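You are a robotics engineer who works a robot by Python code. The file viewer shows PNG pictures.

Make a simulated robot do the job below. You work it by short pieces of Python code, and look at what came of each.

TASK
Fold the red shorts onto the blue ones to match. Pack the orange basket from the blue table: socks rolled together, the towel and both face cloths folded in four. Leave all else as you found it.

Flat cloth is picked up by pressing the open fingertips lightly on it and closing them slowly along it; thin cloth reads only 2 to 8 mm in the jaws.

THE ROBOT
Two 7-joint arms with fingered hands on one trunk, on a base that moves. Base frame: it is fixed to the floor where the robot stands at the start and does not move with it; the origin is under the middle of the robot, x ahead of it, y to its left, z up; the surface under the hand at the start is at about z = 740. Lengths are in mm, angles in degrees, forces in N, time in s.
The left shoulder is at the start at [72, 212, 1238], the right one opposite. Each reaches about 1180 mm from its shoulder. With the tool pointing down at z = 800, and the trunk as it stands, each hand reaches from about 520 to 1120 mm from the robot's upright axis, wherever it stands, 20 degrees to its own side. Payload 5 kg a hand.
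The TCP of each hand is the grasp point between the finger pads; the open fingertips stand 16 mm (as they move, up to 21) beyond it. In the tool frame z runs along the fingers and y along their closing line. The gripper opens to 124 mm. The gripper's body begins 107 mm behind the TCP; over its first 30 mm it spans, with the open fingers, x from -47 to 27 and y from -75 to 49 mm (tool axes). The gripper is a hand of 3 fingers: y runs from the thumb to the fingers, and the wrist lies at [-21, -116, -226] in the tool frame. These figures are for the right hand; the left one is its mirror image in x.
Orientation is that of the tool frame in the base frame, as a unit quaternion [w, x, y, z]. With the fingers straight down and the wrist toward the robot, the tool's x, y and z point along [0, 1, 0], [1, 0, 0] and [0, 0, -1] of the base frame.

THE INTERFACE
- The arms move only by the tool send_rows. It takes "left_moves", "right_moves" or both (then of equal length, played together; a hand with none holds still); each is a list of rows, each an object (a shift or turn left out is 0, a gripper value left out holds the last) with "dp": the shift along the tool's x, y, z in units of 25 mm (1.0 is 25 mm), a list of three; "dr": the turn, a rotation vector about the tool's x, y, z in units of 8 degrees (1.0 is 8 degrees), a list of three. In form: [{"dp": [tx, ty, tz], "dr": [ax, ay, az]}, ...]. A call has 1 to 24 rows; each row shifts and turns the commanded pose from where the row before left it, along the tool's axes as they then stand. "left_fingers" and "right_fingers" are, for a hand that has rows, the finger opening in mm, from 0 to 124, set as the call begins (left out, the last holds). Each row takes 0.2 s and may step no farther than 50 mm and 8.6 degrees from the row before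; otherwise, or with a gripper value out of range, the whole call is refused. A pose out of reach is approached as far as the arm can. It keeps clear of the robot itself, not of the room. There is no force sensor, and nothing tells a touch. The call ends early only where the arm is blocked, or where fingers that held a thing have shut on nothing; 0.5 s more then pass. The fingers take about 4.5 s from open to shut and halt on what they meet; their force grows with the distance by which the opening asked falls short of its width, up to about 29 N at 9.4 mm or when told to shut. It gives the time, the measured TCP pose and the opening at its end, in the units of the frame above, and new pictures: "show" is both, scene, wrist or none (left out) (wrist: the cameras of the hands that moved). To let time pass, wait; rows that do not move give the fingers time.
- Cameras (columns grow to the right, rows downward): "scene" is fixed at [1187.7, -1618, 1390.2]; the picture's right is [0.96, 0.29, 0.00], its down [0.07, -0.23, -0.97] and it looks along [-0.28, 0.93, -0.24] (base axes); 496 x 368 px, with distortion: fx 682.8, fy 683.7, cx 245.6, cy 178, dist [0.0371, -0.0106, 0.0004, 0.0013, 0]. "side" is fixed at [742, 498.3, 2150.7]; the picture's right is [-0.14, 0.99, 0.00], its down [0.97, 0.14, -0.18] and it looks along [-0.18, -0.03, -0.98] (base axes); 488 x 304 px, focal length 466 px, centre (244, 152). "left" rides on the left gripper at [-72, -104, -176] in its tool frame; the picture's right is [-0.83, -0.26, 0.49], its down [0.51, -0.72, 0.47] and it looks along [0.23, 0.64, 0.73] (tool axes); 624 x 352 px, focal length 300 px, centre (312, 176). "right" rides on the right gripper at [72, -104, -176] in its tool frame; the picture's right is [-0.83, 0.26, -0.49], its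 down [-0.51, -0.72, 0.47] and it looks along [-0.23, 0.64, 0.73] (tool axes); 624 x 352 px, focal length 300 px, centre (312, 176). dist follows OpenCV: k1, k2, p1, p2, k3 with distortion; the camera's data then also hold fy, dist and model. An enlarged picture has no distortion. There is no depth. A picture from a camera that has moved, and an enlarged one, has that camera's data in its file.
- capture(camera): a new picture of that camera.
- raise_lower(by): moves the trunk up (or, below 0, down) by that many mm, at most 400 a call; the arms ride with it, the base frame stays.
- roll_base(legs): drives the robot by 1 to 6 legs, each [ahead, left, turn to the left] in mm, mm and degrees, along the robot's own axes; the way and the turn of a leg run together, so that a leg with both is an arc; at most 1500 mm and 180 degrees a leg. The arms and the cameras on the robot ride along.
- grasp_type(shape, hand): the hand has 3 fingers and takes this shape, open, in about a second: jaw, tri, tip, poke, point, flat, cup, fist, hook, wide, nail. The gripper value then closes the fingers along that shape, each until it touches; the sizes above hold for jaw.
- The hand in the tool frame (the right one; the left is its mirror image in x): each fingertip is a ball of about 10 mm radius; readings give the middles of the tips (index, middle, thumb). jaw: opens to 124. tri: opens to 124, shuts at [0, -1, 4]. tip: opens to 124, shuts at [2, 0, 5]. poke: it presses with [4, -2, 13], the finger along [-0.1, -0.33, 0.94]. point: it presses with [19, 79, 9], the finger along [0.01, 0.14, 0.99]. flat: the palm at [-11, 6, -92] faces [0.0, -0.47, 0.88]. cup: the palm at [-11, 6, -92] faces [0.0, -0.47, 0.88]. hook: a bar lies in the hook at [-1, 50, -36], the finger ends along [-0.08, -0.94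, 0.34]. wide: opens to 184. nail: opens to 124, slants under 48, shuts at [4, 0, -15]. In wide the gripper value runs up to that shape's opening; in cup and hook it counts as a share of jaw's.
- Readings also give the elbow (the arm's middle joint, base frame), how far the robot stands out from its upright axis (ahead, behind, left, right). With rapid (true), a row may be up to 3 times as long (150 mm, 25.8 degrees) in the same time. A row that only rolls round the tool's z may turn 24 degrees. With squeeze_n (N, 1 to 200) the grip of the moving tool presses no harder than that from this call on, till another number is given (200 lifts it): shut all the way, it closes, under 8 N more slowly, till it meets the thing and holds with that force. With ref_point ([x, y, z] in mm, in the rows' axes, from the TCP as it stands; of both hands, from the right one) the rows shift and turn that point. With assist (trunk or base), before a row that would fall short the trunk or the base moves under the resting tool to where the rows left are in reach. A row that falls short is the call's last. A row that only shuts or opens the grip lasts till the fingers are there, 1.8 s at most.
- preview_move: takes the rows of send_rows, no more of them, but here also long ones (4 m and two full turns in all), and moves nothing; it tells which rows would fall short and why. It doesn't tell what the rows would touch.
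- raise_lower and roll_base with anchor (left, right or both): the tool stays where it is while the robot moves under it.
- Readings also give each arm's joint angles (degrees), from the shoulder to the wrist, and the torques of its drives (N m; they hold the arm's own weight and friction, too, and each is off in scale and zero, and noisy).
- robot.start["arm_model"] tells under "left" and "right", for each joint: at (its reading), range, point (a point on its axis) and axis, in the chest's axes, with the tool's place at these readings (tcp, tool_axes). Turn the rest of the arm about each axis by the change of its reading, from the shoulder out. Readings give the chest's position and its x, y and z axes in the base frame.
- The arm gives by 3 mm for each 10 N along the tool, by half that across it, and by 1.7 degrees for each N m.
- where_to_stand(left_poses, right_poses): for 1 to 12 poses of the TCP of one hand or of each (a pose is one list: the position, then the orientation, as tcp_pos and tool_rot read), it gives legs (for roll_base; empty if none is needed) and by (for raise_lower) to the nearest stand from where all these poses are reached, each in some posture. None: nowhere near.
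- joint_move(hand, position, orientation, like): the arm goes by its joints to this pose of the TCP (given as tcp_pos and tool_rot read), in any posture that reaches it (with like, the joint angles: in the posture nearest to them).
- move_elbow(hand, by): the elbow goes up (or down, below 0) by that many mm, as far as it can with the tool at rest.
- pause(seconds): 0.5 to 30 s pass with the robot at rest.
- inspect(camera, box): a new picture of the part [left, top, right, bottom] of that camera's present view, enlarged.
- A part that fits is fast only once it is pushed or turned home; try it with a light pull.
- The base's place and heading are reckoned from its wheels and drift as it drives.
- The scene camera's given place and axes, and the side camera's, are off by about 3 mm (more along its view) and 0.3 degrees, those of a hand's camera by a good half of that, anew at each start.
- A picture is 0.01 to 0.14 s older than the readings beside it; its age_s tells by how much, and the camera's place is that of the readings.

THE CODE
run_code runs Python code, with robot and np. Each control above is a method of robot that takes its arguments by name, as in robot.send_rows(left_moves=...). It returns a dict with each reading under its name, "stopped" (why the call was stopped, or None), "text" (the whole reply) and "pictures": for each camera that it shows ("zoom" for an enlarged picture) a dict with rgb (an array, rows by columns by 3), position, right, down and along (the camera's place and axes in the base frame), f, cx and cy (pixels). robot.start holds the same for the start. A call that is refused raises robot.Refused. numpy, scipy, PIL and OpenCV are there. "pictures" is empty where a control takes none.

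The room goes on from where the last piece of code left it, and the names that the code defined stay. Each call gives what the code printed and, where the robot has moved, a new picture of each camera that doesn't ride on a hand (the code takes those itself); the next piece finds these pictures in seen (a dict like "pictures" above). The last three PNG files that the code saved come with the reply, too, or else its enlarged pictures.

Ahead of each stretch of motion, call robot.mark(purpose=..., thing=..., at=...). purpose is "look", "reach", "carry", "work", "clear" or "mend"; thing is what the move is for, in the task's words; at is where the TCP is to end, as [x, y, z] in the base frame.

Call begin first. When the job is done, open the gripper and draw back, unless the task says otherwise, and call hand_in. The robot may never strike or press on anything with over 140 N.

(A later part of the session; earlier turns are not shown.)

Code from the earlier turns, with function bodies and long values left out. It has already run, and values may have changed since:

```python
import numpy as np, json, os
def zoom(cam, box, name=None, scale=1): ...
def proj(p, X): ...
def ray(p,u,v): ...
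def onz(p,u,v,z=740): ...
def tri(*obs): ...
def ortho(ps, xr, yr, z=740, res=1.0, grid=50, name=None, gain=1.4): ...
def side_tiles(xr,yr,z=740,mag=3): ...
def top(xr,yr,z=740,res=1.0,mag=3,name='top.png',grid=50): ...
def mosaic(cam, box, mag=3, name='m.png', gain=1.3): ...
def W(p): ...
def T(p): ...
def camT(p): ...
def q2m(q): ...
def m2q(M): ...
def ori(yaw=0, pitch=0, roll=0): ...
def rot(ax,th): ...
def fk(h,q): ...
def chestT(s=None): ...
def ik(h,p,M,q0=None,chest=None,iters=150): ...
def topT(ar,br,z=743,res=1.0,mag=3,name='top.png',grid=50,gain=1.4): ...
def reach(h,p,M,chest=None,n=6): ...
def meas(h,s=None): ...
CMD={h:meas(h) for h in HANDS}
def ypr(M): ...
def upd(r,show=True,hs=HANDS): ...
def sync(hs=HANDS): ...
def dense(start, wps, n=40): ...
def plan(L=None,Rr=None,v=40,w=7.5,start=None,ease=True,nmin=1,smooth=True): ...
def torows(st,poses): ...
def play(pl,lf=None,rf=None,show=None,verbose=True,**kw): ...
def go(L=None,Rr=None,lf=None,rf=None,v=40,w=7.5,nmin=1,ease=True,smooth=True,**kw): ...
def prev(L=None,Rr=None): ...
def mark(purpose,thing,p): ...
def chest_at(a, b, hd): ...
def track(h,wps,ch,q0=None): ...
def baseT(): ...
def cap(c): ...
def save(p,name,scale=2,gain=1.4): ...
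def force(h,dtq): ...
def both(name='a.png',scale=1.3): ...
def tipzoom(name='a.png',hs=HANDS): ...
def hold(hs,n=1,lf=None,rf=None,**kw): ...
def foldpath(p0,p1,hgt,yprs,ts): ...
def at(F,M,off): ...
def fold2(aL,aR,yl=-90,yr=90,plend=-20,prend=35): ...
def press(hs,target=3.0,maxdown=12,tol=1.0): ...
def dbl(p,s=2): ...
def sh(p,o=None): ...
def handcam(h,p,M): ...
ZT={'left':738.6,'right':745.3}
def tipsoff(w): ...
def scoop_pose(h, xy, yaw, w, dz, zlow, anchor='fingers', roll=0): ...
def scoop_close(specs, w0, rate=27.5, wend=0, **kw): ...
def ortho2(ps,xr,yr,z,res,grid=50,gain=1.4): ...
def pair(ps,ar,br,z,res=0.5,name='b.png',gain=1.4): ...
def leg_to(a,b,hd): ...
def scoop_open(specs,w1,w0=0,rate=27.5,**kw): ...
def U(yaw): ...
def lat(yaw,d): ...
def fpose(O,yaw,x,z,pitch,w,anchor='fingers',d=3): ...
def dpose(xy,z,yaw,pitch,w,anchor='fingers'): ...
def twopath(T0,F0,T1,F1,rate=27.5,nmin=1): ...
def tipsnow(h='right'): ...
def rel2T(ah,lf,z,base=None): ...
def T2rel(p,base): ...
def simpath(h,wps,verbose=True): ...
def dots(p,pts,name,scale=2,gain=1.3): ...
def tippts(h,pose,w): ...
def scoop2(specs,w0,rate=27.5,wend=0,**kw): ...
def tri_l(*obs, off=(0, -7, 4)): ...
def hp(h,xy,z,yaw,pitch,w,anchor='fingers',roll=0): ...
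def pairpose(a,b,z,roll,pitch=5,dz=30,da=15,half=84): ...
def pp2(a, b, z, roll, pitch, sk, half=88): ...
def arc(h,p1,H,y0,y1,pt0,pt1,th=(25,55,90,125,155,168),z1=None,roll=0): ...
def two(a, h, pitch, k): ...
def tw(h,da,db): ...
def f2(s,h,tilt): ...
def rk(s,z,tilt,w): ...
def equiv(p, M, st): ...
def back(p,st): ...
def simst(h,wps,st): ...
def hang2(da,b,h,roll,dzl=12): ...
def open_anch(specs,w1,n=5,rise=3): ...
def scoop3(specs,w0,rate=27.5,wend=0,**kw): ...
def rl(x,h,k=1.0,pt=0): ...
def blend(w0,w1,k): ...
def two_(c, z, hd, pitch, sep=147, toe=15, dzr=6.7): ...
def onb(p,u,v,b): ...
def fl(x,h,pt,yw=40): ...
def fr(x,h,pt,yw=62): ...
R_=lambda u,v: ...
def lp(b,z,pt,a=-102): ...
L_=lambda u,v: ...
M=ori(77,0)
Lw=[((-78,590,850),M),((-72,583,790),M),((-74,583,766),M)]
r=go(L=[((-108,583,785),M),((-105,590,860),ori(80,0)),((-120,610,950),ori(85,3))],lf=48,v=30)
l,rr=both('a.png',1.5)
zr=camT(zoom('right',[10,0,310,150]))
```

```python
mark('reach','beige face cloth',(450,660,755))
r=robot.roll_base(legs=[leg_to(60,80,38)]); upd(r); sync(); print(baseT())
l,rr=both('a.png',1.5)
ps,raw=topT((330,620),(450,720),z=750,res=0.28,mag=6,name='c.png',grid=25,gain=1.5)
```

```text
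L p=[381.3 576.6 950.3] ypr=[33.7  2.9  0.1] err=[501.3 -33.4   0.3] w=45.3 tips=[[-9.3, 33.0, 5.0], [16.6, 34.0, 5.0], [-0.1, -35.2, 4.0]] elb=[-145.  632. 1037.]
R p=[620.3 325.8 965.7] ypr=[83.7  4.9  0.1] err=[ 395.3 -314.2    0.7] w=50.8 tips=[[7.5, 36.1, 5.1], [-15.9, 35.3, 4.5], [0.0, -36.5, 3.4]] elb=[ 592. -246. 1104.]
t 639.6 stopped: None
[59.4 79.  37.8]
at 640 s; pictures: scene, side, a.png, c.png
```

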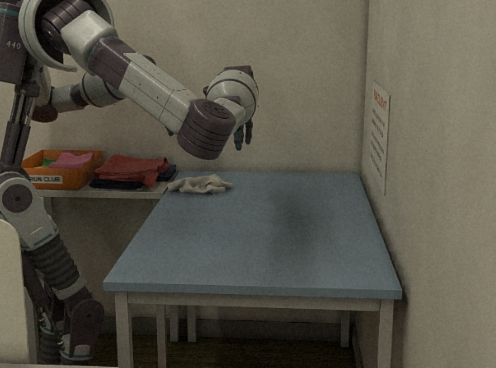

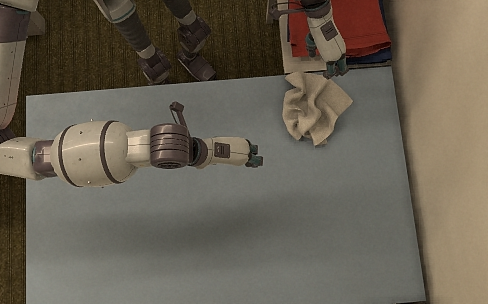

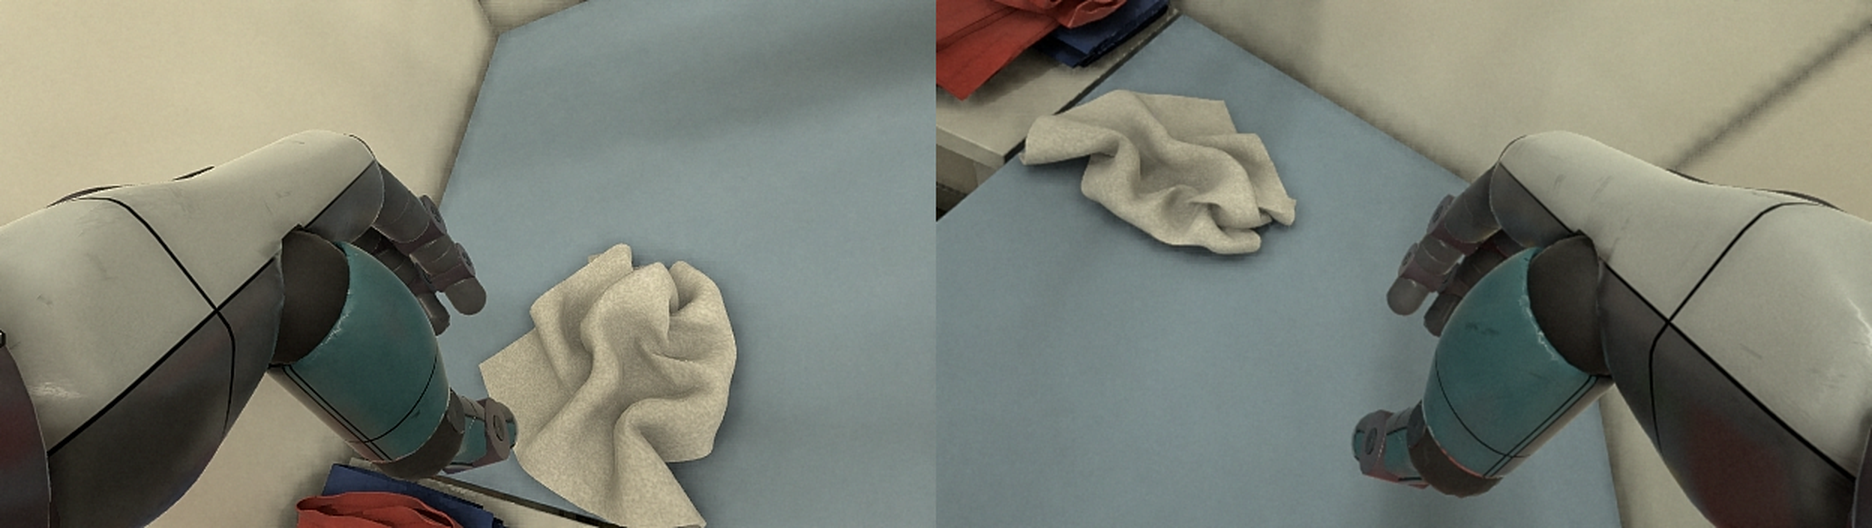

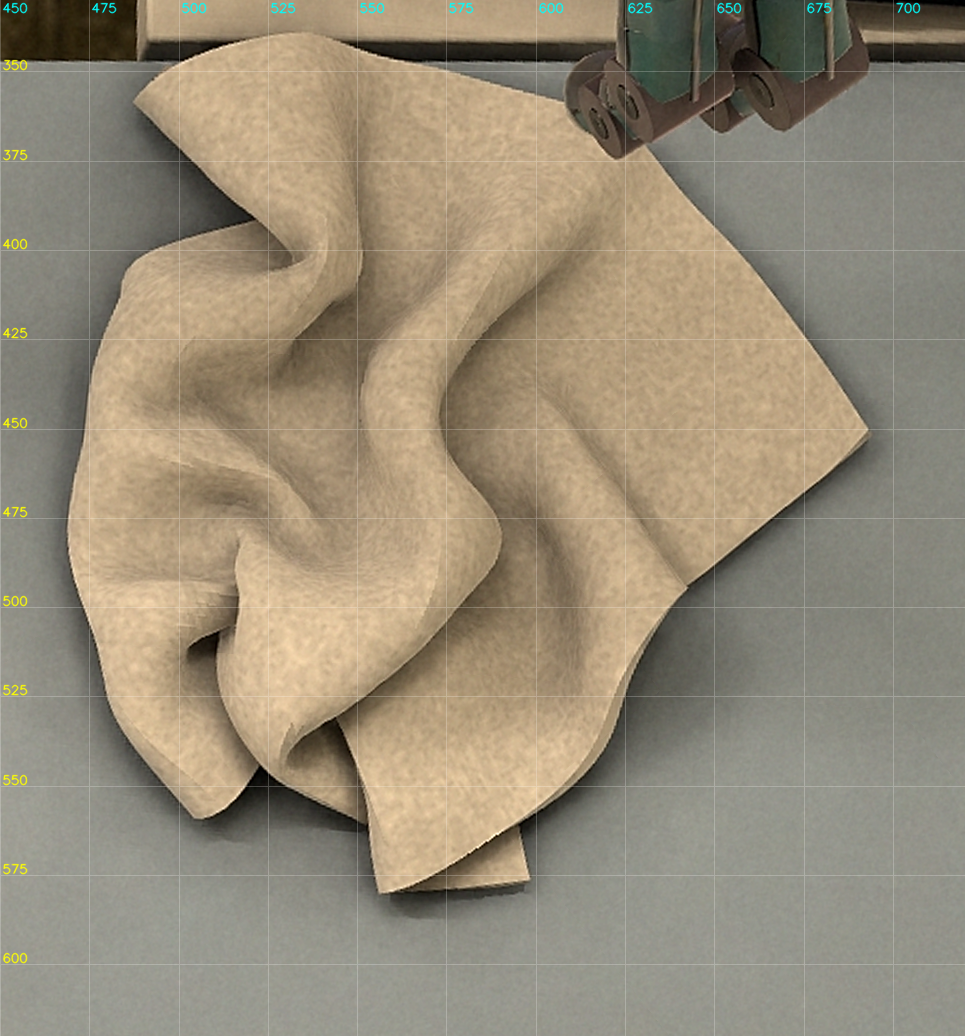

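```python
A_=onz(l,479/1.5,366/1.5,ZT['left']+4)[:2]; print(A_, onz(rr,(1224-936)/1.5,101/1.5,ZT['right']+4))
eA=np.array([0.652,-0.758]); nA=np.array([0.758,0.652])
xyL=A_+26*eA-47*nA
preL=scoop_pose('left',xyL,40,46,-3,ZT['left']+45,'thumb')
Lw=[((425,640,865),ori(38,0)),preL]; Rw=[((635,380,935),ori(70,3)),((650,440,905),ori(58,2))]
r=prev(Lw,Rw)
if 'short' not in r['text']:
    mark('reach','beige face cloth',preL[0]-[0,0,47])
    r=go(L=Lw,Rr=Rw,lf=46,rf=48,v=32)
    l,rr=both('a.png',1.5)
    pair([l,rr],[370,530],[600,760],[ZT['left']+4,ZT['right']+4],0.25,'b.png')
    print(tippts('left',preL,46).round())
```

```text
[439.2 707.8] [431.2 707.  749.3]
every row is in reach
left fingertips at the last pose, as now bent (base frame): [[310.0, 783.0, 794.0], [290.0, 799.0, 794.0], [262.0, 734.0, 797.0]]
right fingertips at the last pose, as now bent (base frame): [[539.0, 611.0, 902.0], [562.0, 604.0, 902.0], [523.0, 540.0, 900.0]]
L p=[447.  678.2 799.3] ypr=[39.8 -1.1 -0.1] err=[ 0.4 -1.2 -0. ] w=45.3 tips=[[-9.3, 33.0, 5.0], [15.5, 33.2, 5.4], [-0.8, -34.6, 4.2]] elb=[-95. 608. 999.]
R p=[650.9 439.1 905.4] ypr=[58.1  2.1 -0.2] err=[ 0.9 -0.9  0.4] w=49.0 tips=[[8.5, 34.1, 5.0], [-15.8, 34.8, 5.6], [-0.3, -34.5, 4.5]] elb=[ 575. -107. 1024.]
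t 641.7 stopped: None
[[477. 694. 794.]
 [461. 712. 794.]
 [420. 657. 797.]]
at 642 s; pictures: scene, side, a.png, b.png
```

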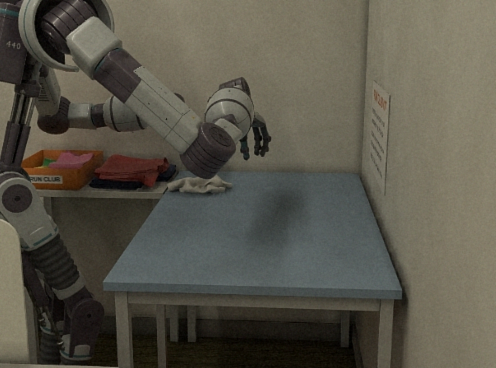

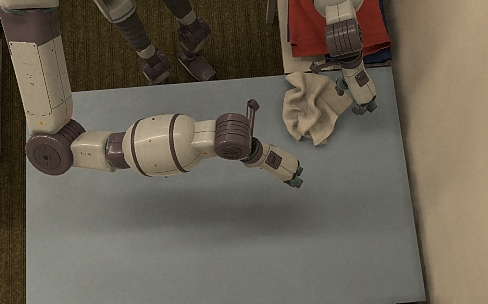

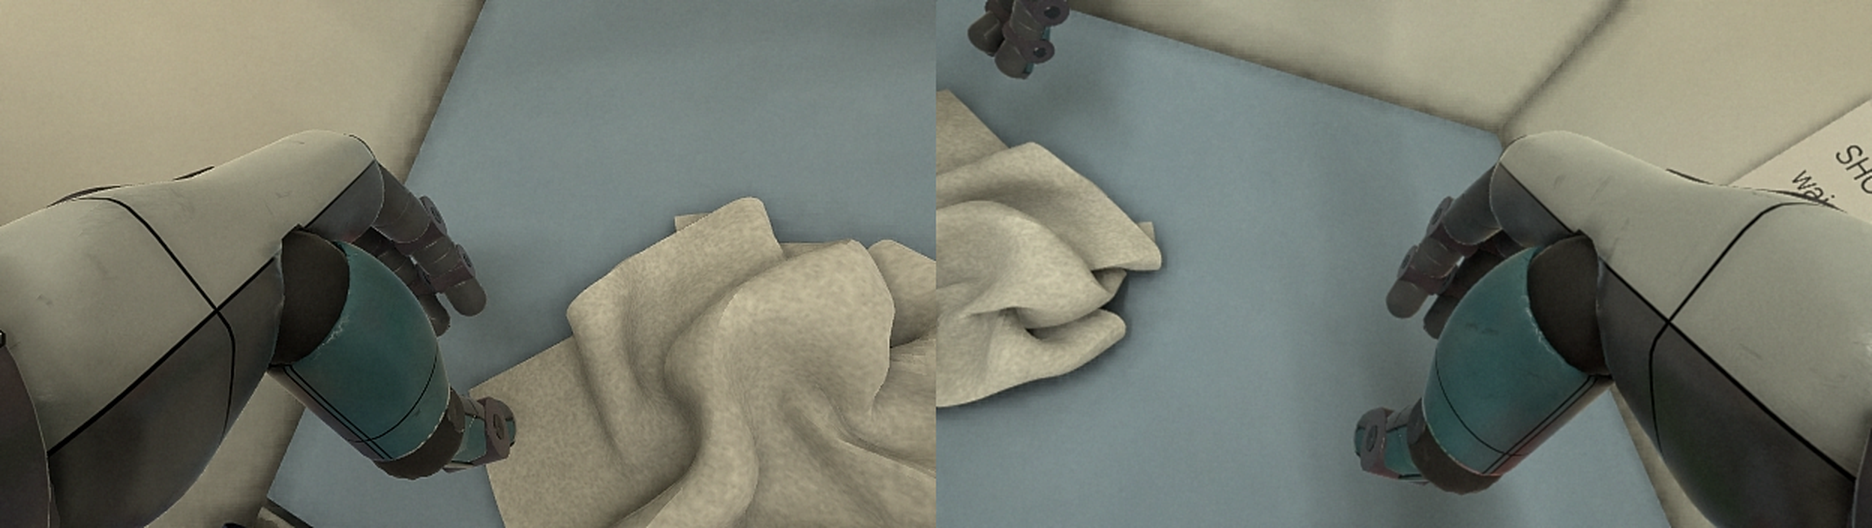

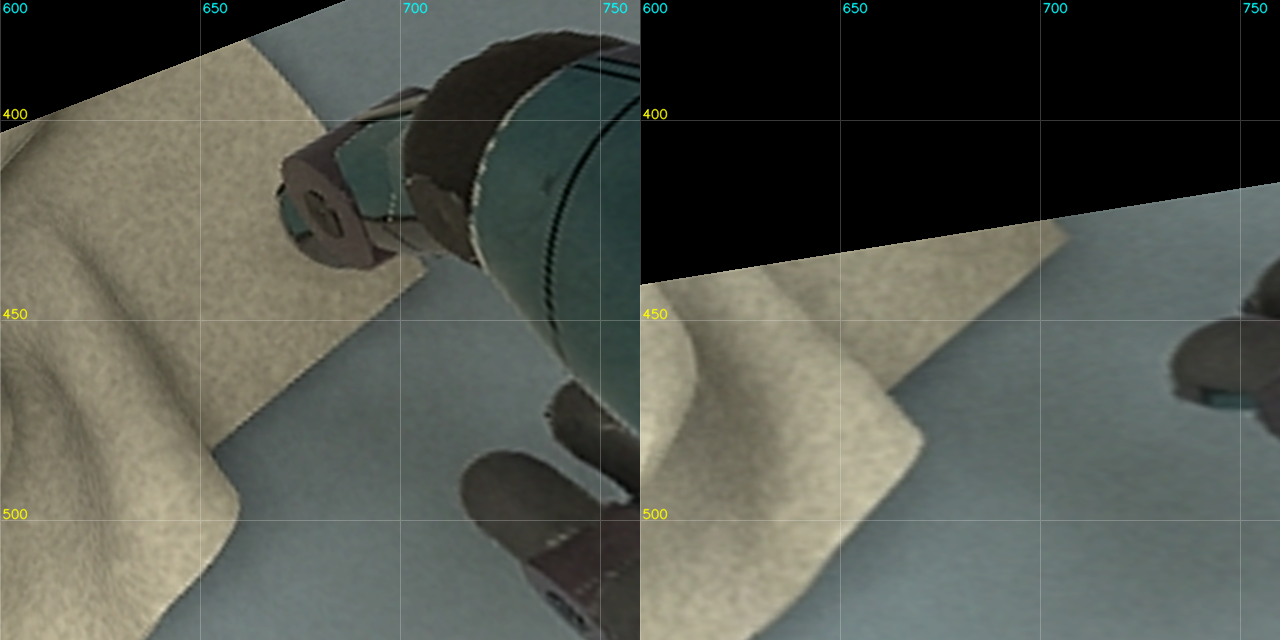

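```python
xyL=np.array([419,655.5])
g=scoop_pose('left',xyL,40,46,-3,ZT['left']-3,'thumb')
r=go(L=[g],v=18)
e=meas('left')[0][2]-CMD['left'][0][2]; dzc=0 if e>2.2 else -(2.8-e)
r=scoop2({'left':dict(xy=xyL,yaw=40,dz=-3,dz1=-1,zlow=ZT['left']-3+dzc,zlow1=ZT['left']-1.5+dzc,anchor='thumb')},46,verbose=False)
r=hold(['left'],1,lf=0)
mark('work','beige face cloth',(410,765,830))
r=go(L=[((428,672,785),ori(40,0)),((422,700,805),ori(40,0,3))],v=18)
l,rr=both('a.png',1.5)
ms=camT(mosaic('scene',[150,150,260,205],6,None,1.5)); save(ms,'c.png',2,1.7)
```

```text
L p=[445.6 676.1 753.7] ypr=[39.7 -1.1 -0.3] err=[ 0.5 -1.3  2.4] w=45.3 tips=[[-9.3, 33.0, 5.0], [15.5, 33.2, 5.4], [0.4, -32.8, 4.3]] elb=[-96. 593. 986.]
t 643.1 stopped: None
L p=[427.2 661.3 755. ] ypr=[39.9  1.4  0.2] err=[-0.1 -1.2  3.1] w=0.0 tips=[[-8.8, 5.3, 6.0], [18.1, 1.0, 4.0], [-0.1, -14.6, 3.8]] elb=[-122.  588.  986.]
t 645.8 stopped: None
L p=[422.  699.1 805.7] ypr=[39.9  0.   3.2] err=[-0.  -0.9  0.7] w=0.0 tips=[[-8.8, 5.3, 6.0], [18.1, 1.0, 4.0], [-0.1, -14.6, 3.8]] elb=[-115.  614. 1010.]
t 647.2 stopped: None
at 647 s; pictures: scene, side, a.png, c.png
```

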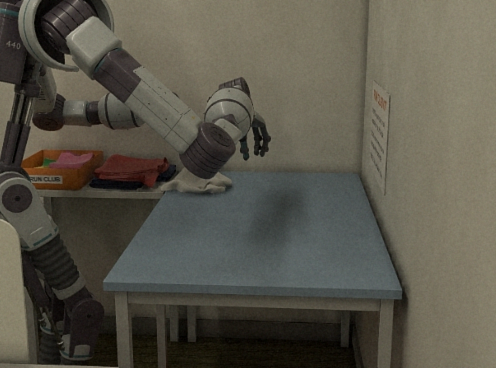

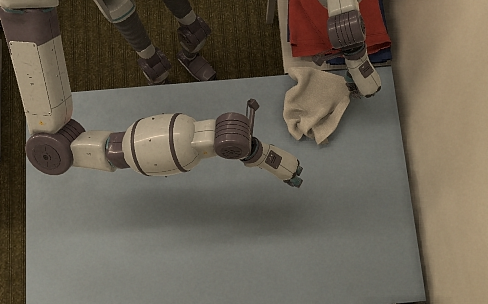

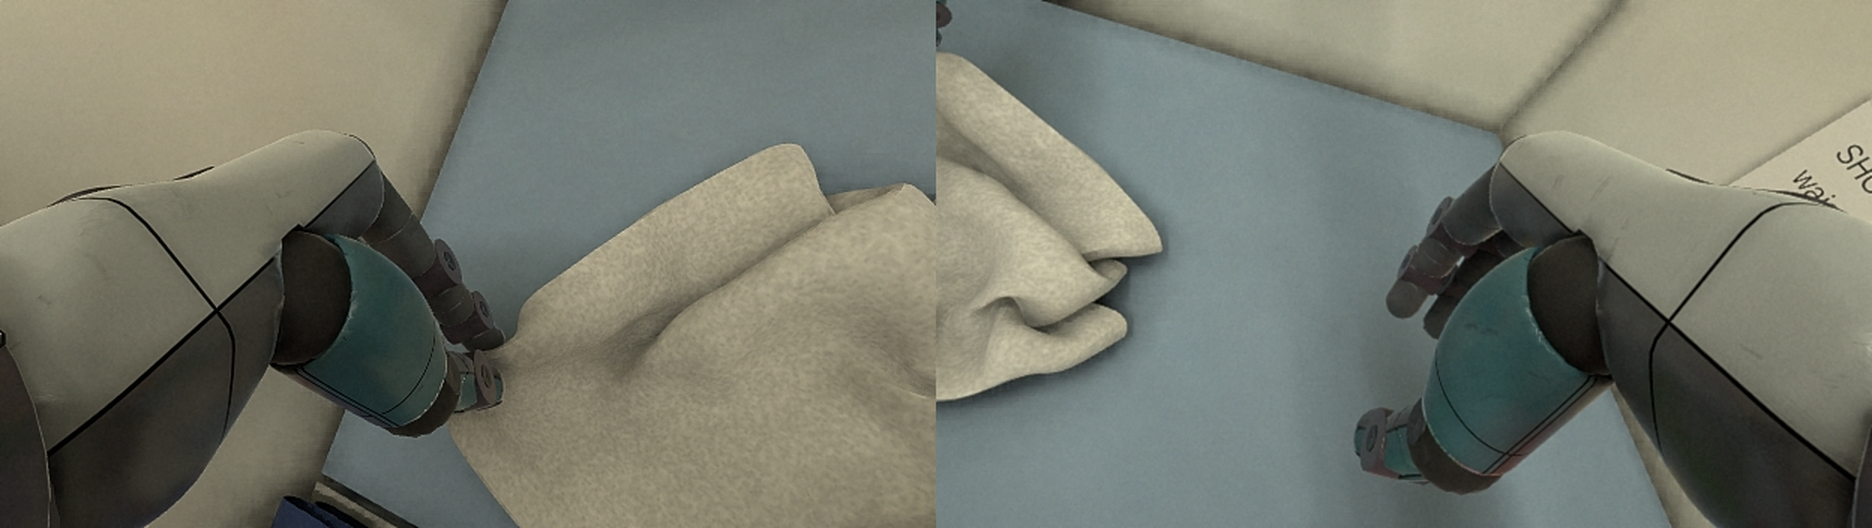

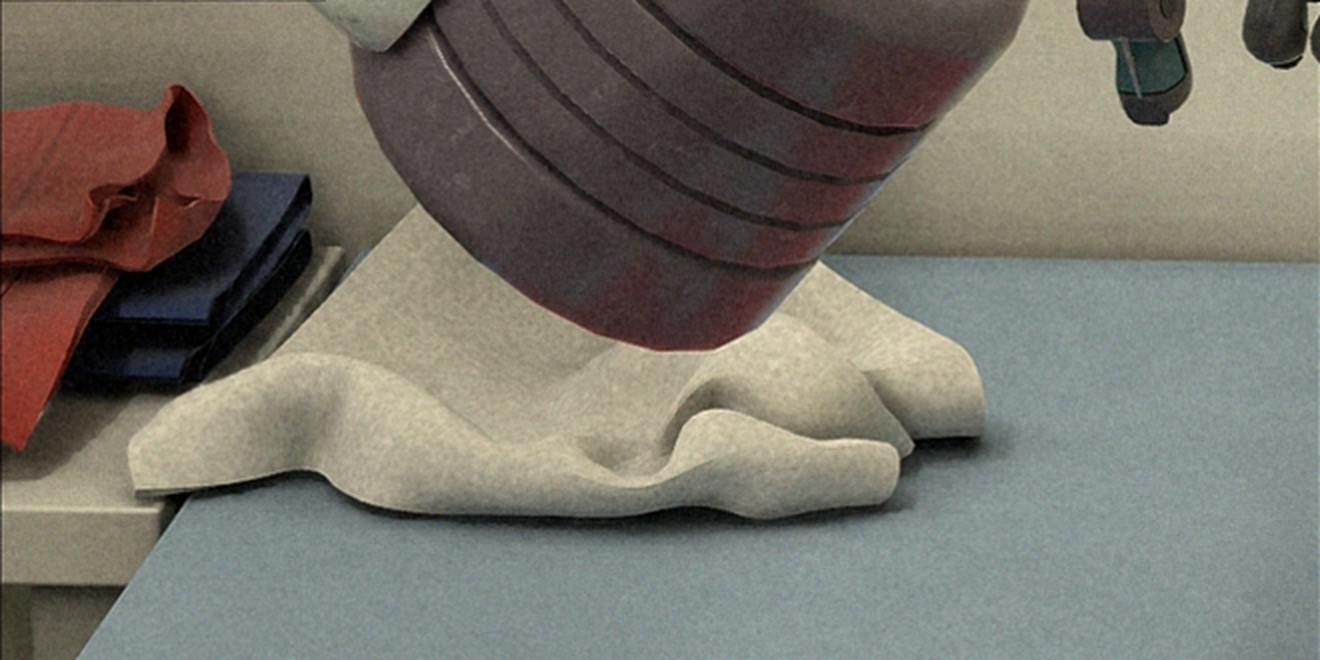

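```python
Lw=[((410,750,812),ori(40,0,8)),((405,795,815),ori(40,0,14))]
r=prev(Lw)
if 'short' not in r['text']:
    r=go(L=Lw,v=18)
    l,rr=both('a.png',1.5)
    ps,raw=topT((330,640),(450,830),z=750,res=0.35,mag=6,name='c.png',grid=25,gain=1.5)
```

```text
every row is in reach
left fingertips at the last pose, as now bent (base frame): [[225.0, 864.0, 808.0], [202.0, 877.0, 816.0], [207.0, 854.0, 812.0]]
L p=[404.7 794.5 815.1] ypr=[39.9 -0.1 14.1] err=[-0.3 -0.5  0.1] w=0.0 tips=[[-8.8, 5.3, 6.0], [18.1, 1.0, 4.0], [-0.1, -14.6, 3.8]] elb=[-101.  639. 1036.]
t 649.2 stopped: None
at 649 s; pictures: scene, side, a.png, c.png
```

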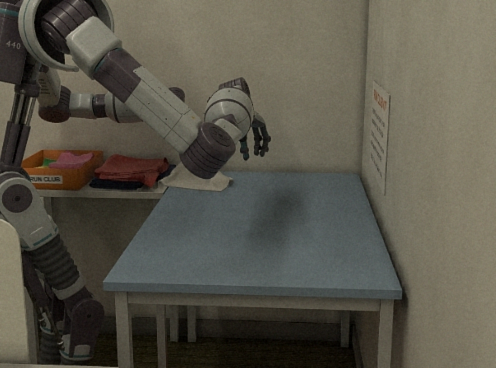

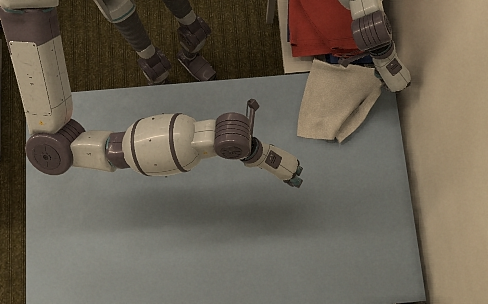

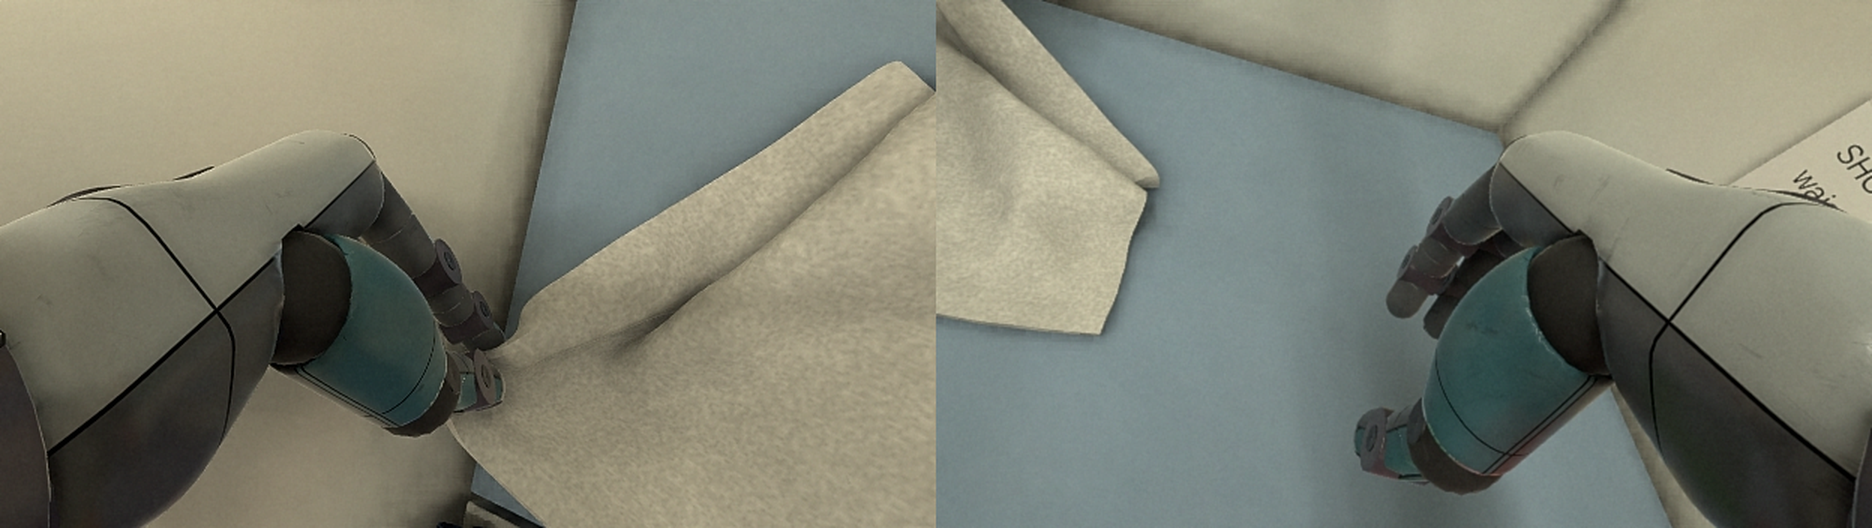

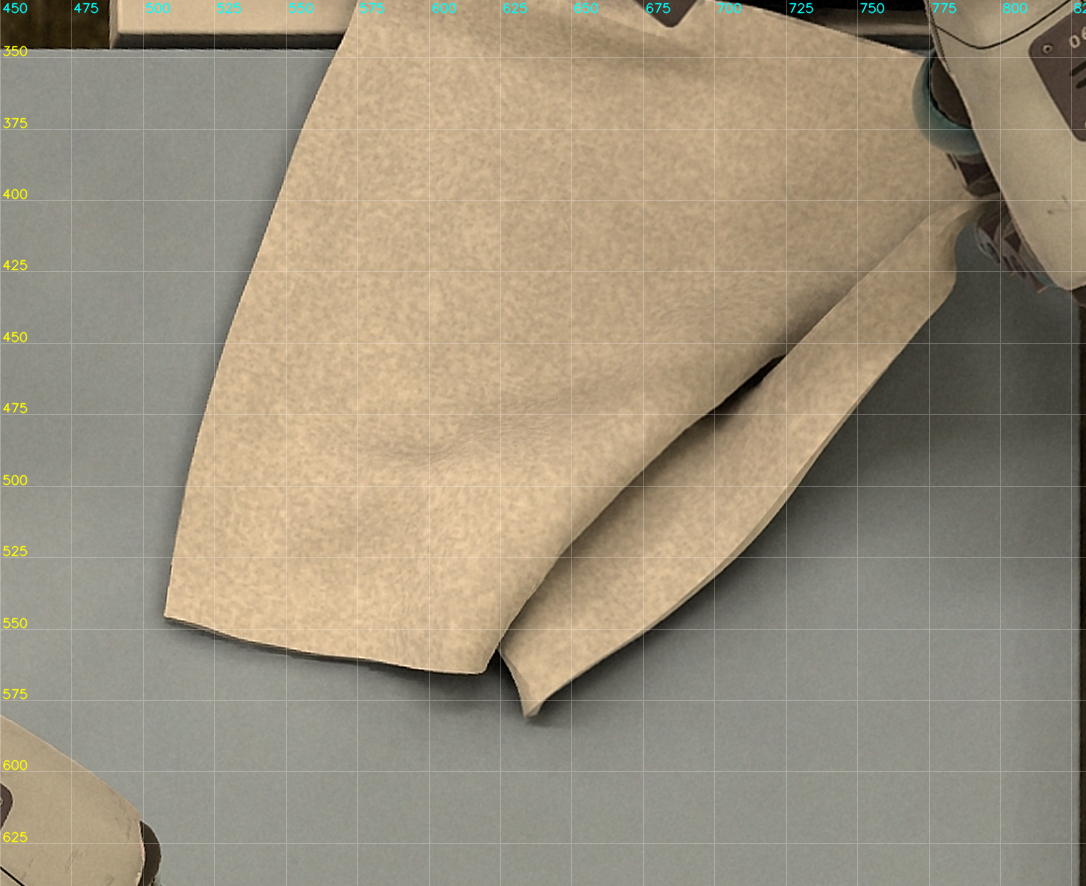

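```python
zr=camT(zoom('right',[40,40,220,160])); save(zr,'a.png',1.8,1.5)
ms=camT(mosaic('scene',[150,155,250,205],6,None,1.5)); save(ms,'c.png',2.2,1.7)
ps,raw=topT((280,620),(480,830),z=750,res=0.35,mag=6,name='b.png',grid=25,gain=1.5)
```

```text
at 649 s; pictures: a.png, c.png, b.png
```

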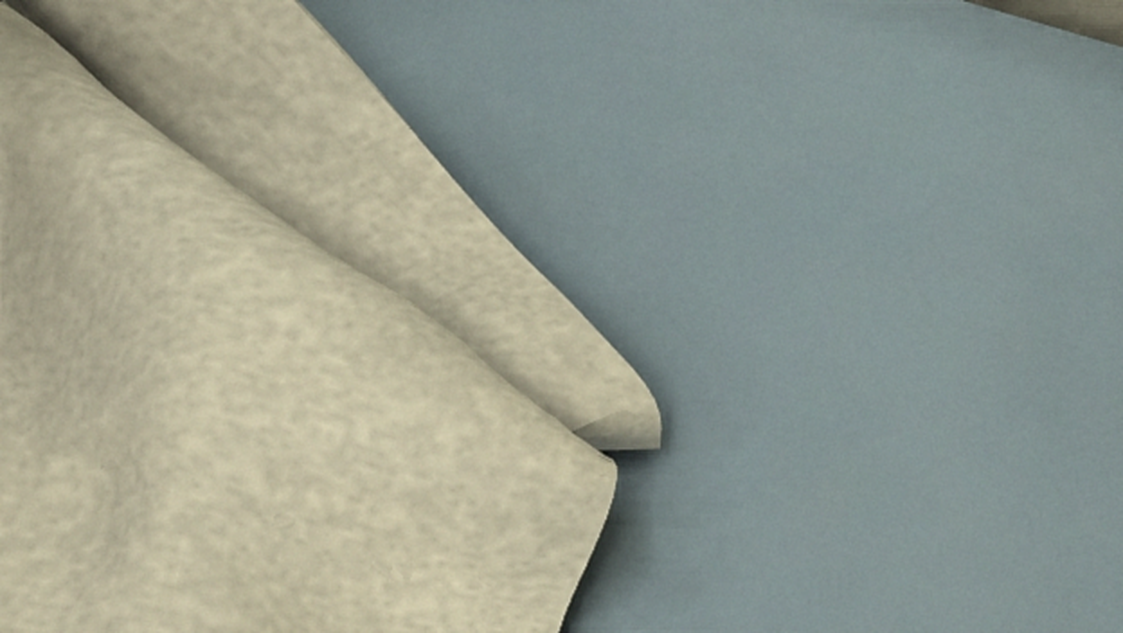

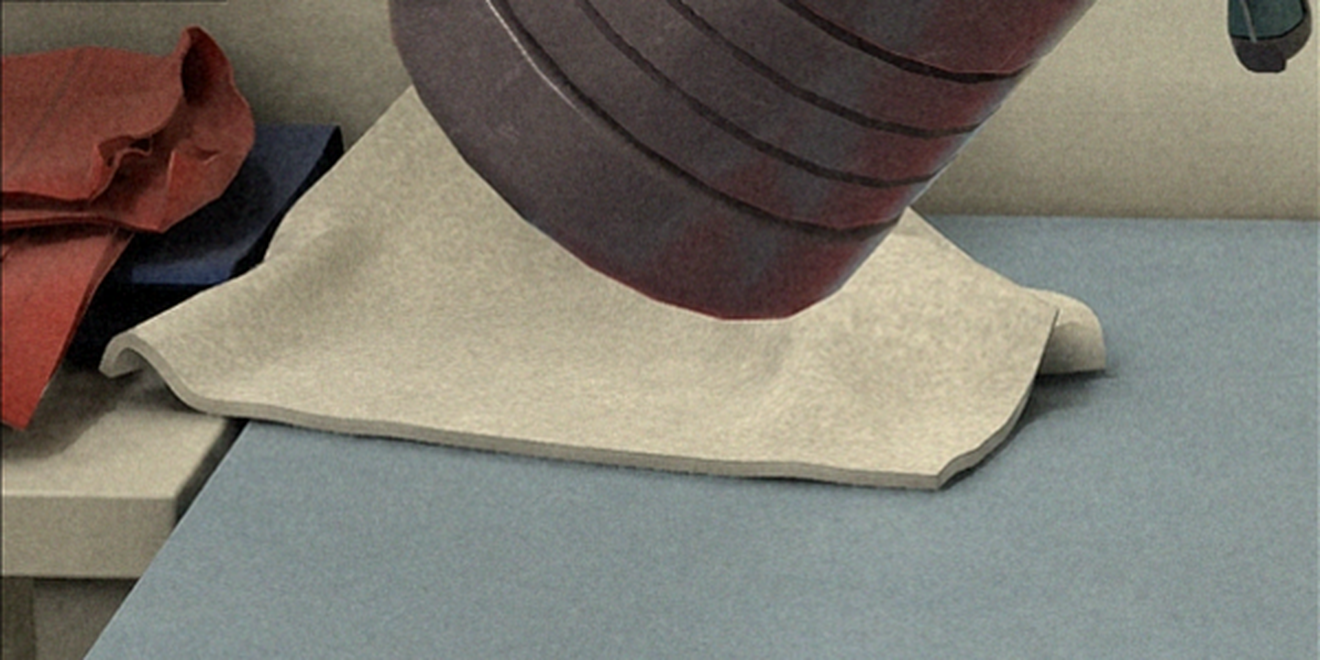

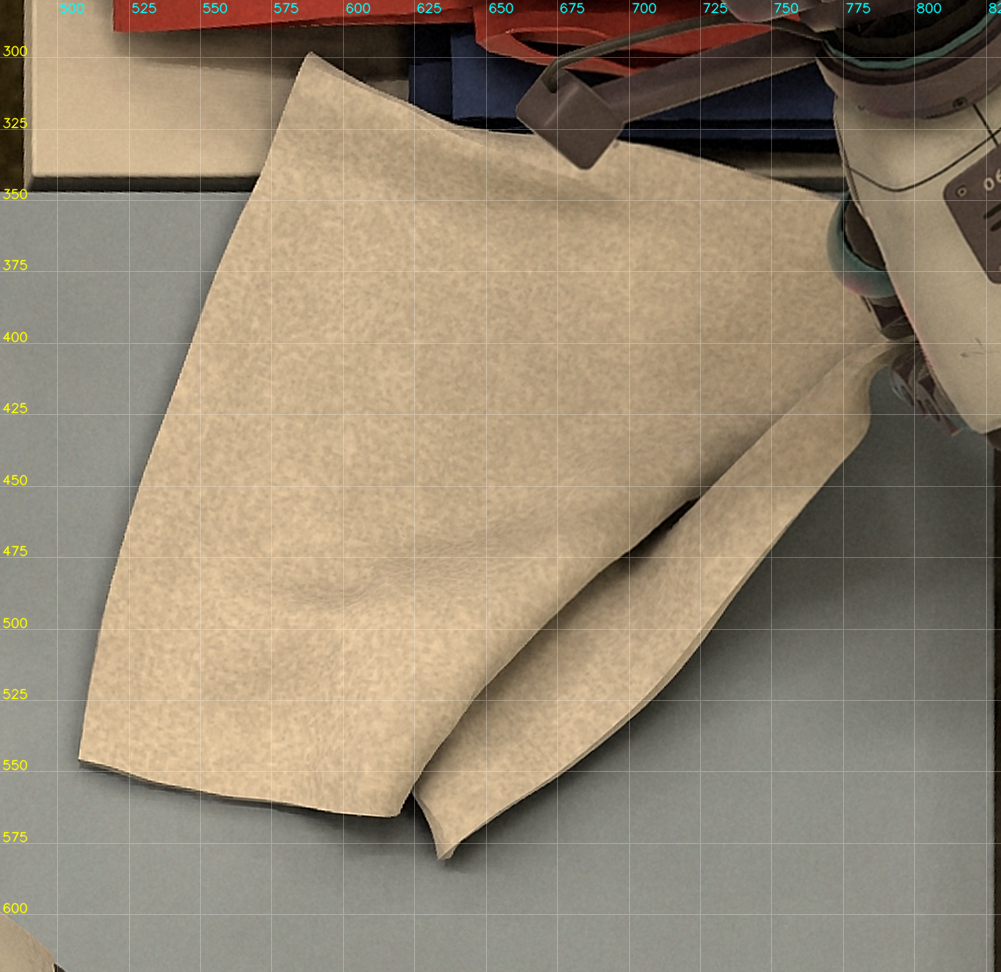

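```python
nB=np.array([0.82,0.57]); E_=np.array([560-19,663+13.])
xyR=E_-20*nB
preR=scoop_pose('right',xyR,40,30,-2,ZT['right']+60,'thumb')
Rw=[((590,600,860),ori(48,0)),preR]
r=prev(Rr=Rw)
if 'short' not in r['text']:
    mark('reach','beige face cloth',preR[0]-[0,0,60])
    r=go(Rr=Rw,rf=30,v=32)
    l,rr=both('a.png',1.5)
    pair([l,rr],[470,620],[590,760],[ZT['left']+18,ZT['right']+18],0.25,'b.png')
    print(tippts('right',preR,30).round())
```

```text
every row is in reach
right fingertips at the last pose, as now bent (base frame): [[392.0, 818.0, 816.0], [411.0, 804.0, 816.0], [357.0, 758.0, 817.0]]
R p=[544.8 680.6 820.9] ypr=[39.8 -0.7 -0.2] err=[ 0.2 -0.7  0.4] w=30.1 tips=[[7.8, 24.0, 5.1], [-15.0, 25.5, 4.1], [-0.2, -26.3, 4.3]] elb=[469. 152. 994.]
t 652.2 stopped: None
[[558. 704. 815.]
 [574. 685. 815.]
 [525. 665. 817.]]
at 652 s; pictures: scene, side, a.png, b.png
```

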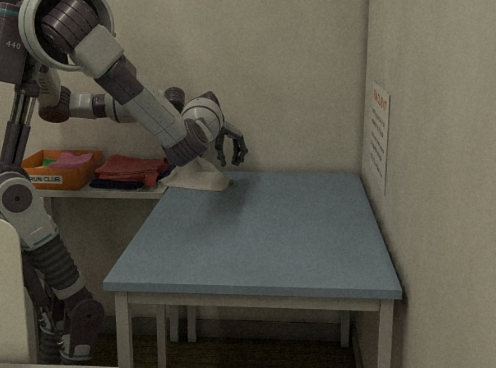

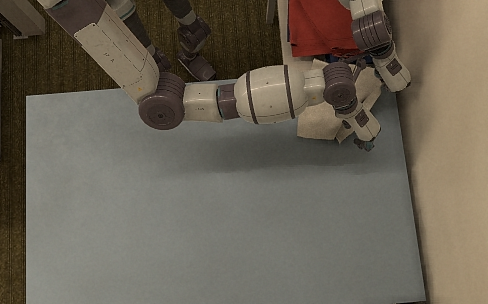

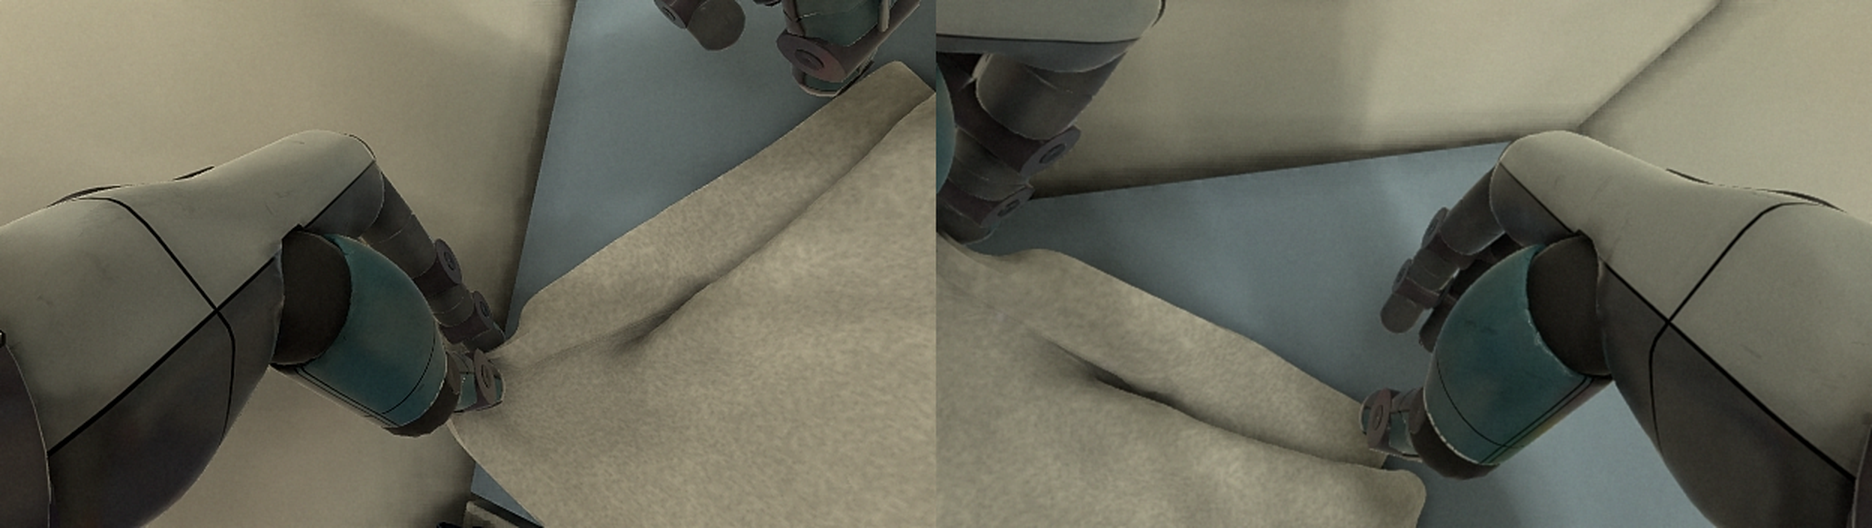

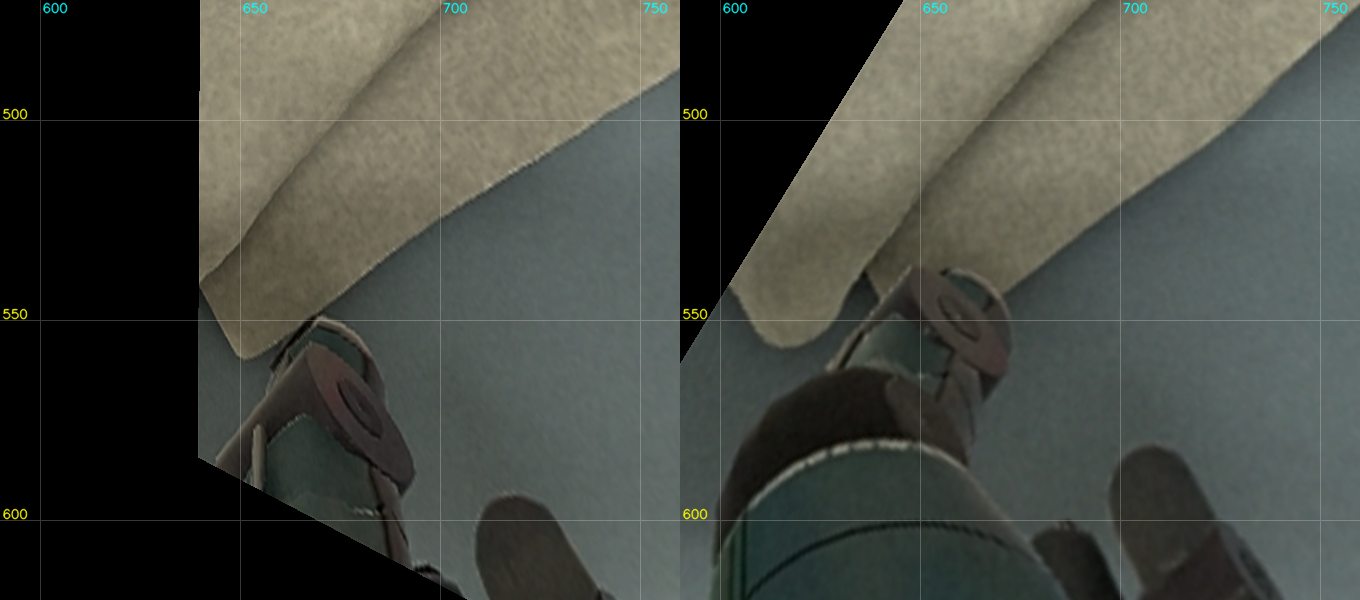

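```python
xyR=np.array([522.5,662.5])
g=scoop_pose('right',xyR,39,30,-3,ZT['right']-0.5,'thumb')
r=go(Rr=[(g[0]+[1,1,25],g[1]),g],v=18)
zl=camT(zoom('left',[470,0,624,110])); save(zl,'b.png',1.4,1.5)
r=scoop2({'right':dict(xy=xyR,yaw=39,dz=-3,dz1=-1,zlow=ZT['right']-0.5,zlow1=ZT['right']+1,anchor='thumb')},30,verbose=False)
r=hold(['right'],1,rf=0)
mark('work','beige face cloth',(600,560,1000))
r=go(Rr=[((536,664,790),ori(40,0)),((555,655,822),ori(42,0))],v=18)
l,rr=both('a.png',1.5)
ms=camT(mosaic('scene',[150,135,270,205],6,None,1.5)); save(ms,'c.png',1.8,1.7)
```

```text
R p=[543.3 678.6 761.6] ypr=[39.1 -1.5  0.1] err=[ 0.5 -0.3  1.1] w=30.1 tips=[[7.8, 24.0, 5.1], [-15.0, 25.5, 4.1], [-0.2, -26.3, 4.3]] elb=[457. 150. 983.]
t 653.5 stopped: None
R p=[531.2 669.1 763.1] ypr=[38.9  1.1 -0.1] err=[ 0.3 -0.2  2. ] w=0.0 tips=[[8.1, 5.2, 5.7], [-15.3, 3.5, 2.2], [0.1, -11.0, 3.2]] elb=[452. 135. 971.]
t 656.5 stopped: None
R p=[557.2 653.8 815.7] ypr=[38.7  3.1 -6.2] err=[ 2.2 -1.2 -6.3] w=0.0 tips=[[9.5, 4.2, 7.0], [-15.3, 1.5, 4.1], [1.4, -10.8, 4.9]] elb=[476. 136. 989.]
t 658.1 stopped: None
at 658 s; pictures: scene, side, b.png, a.png, c.png
```

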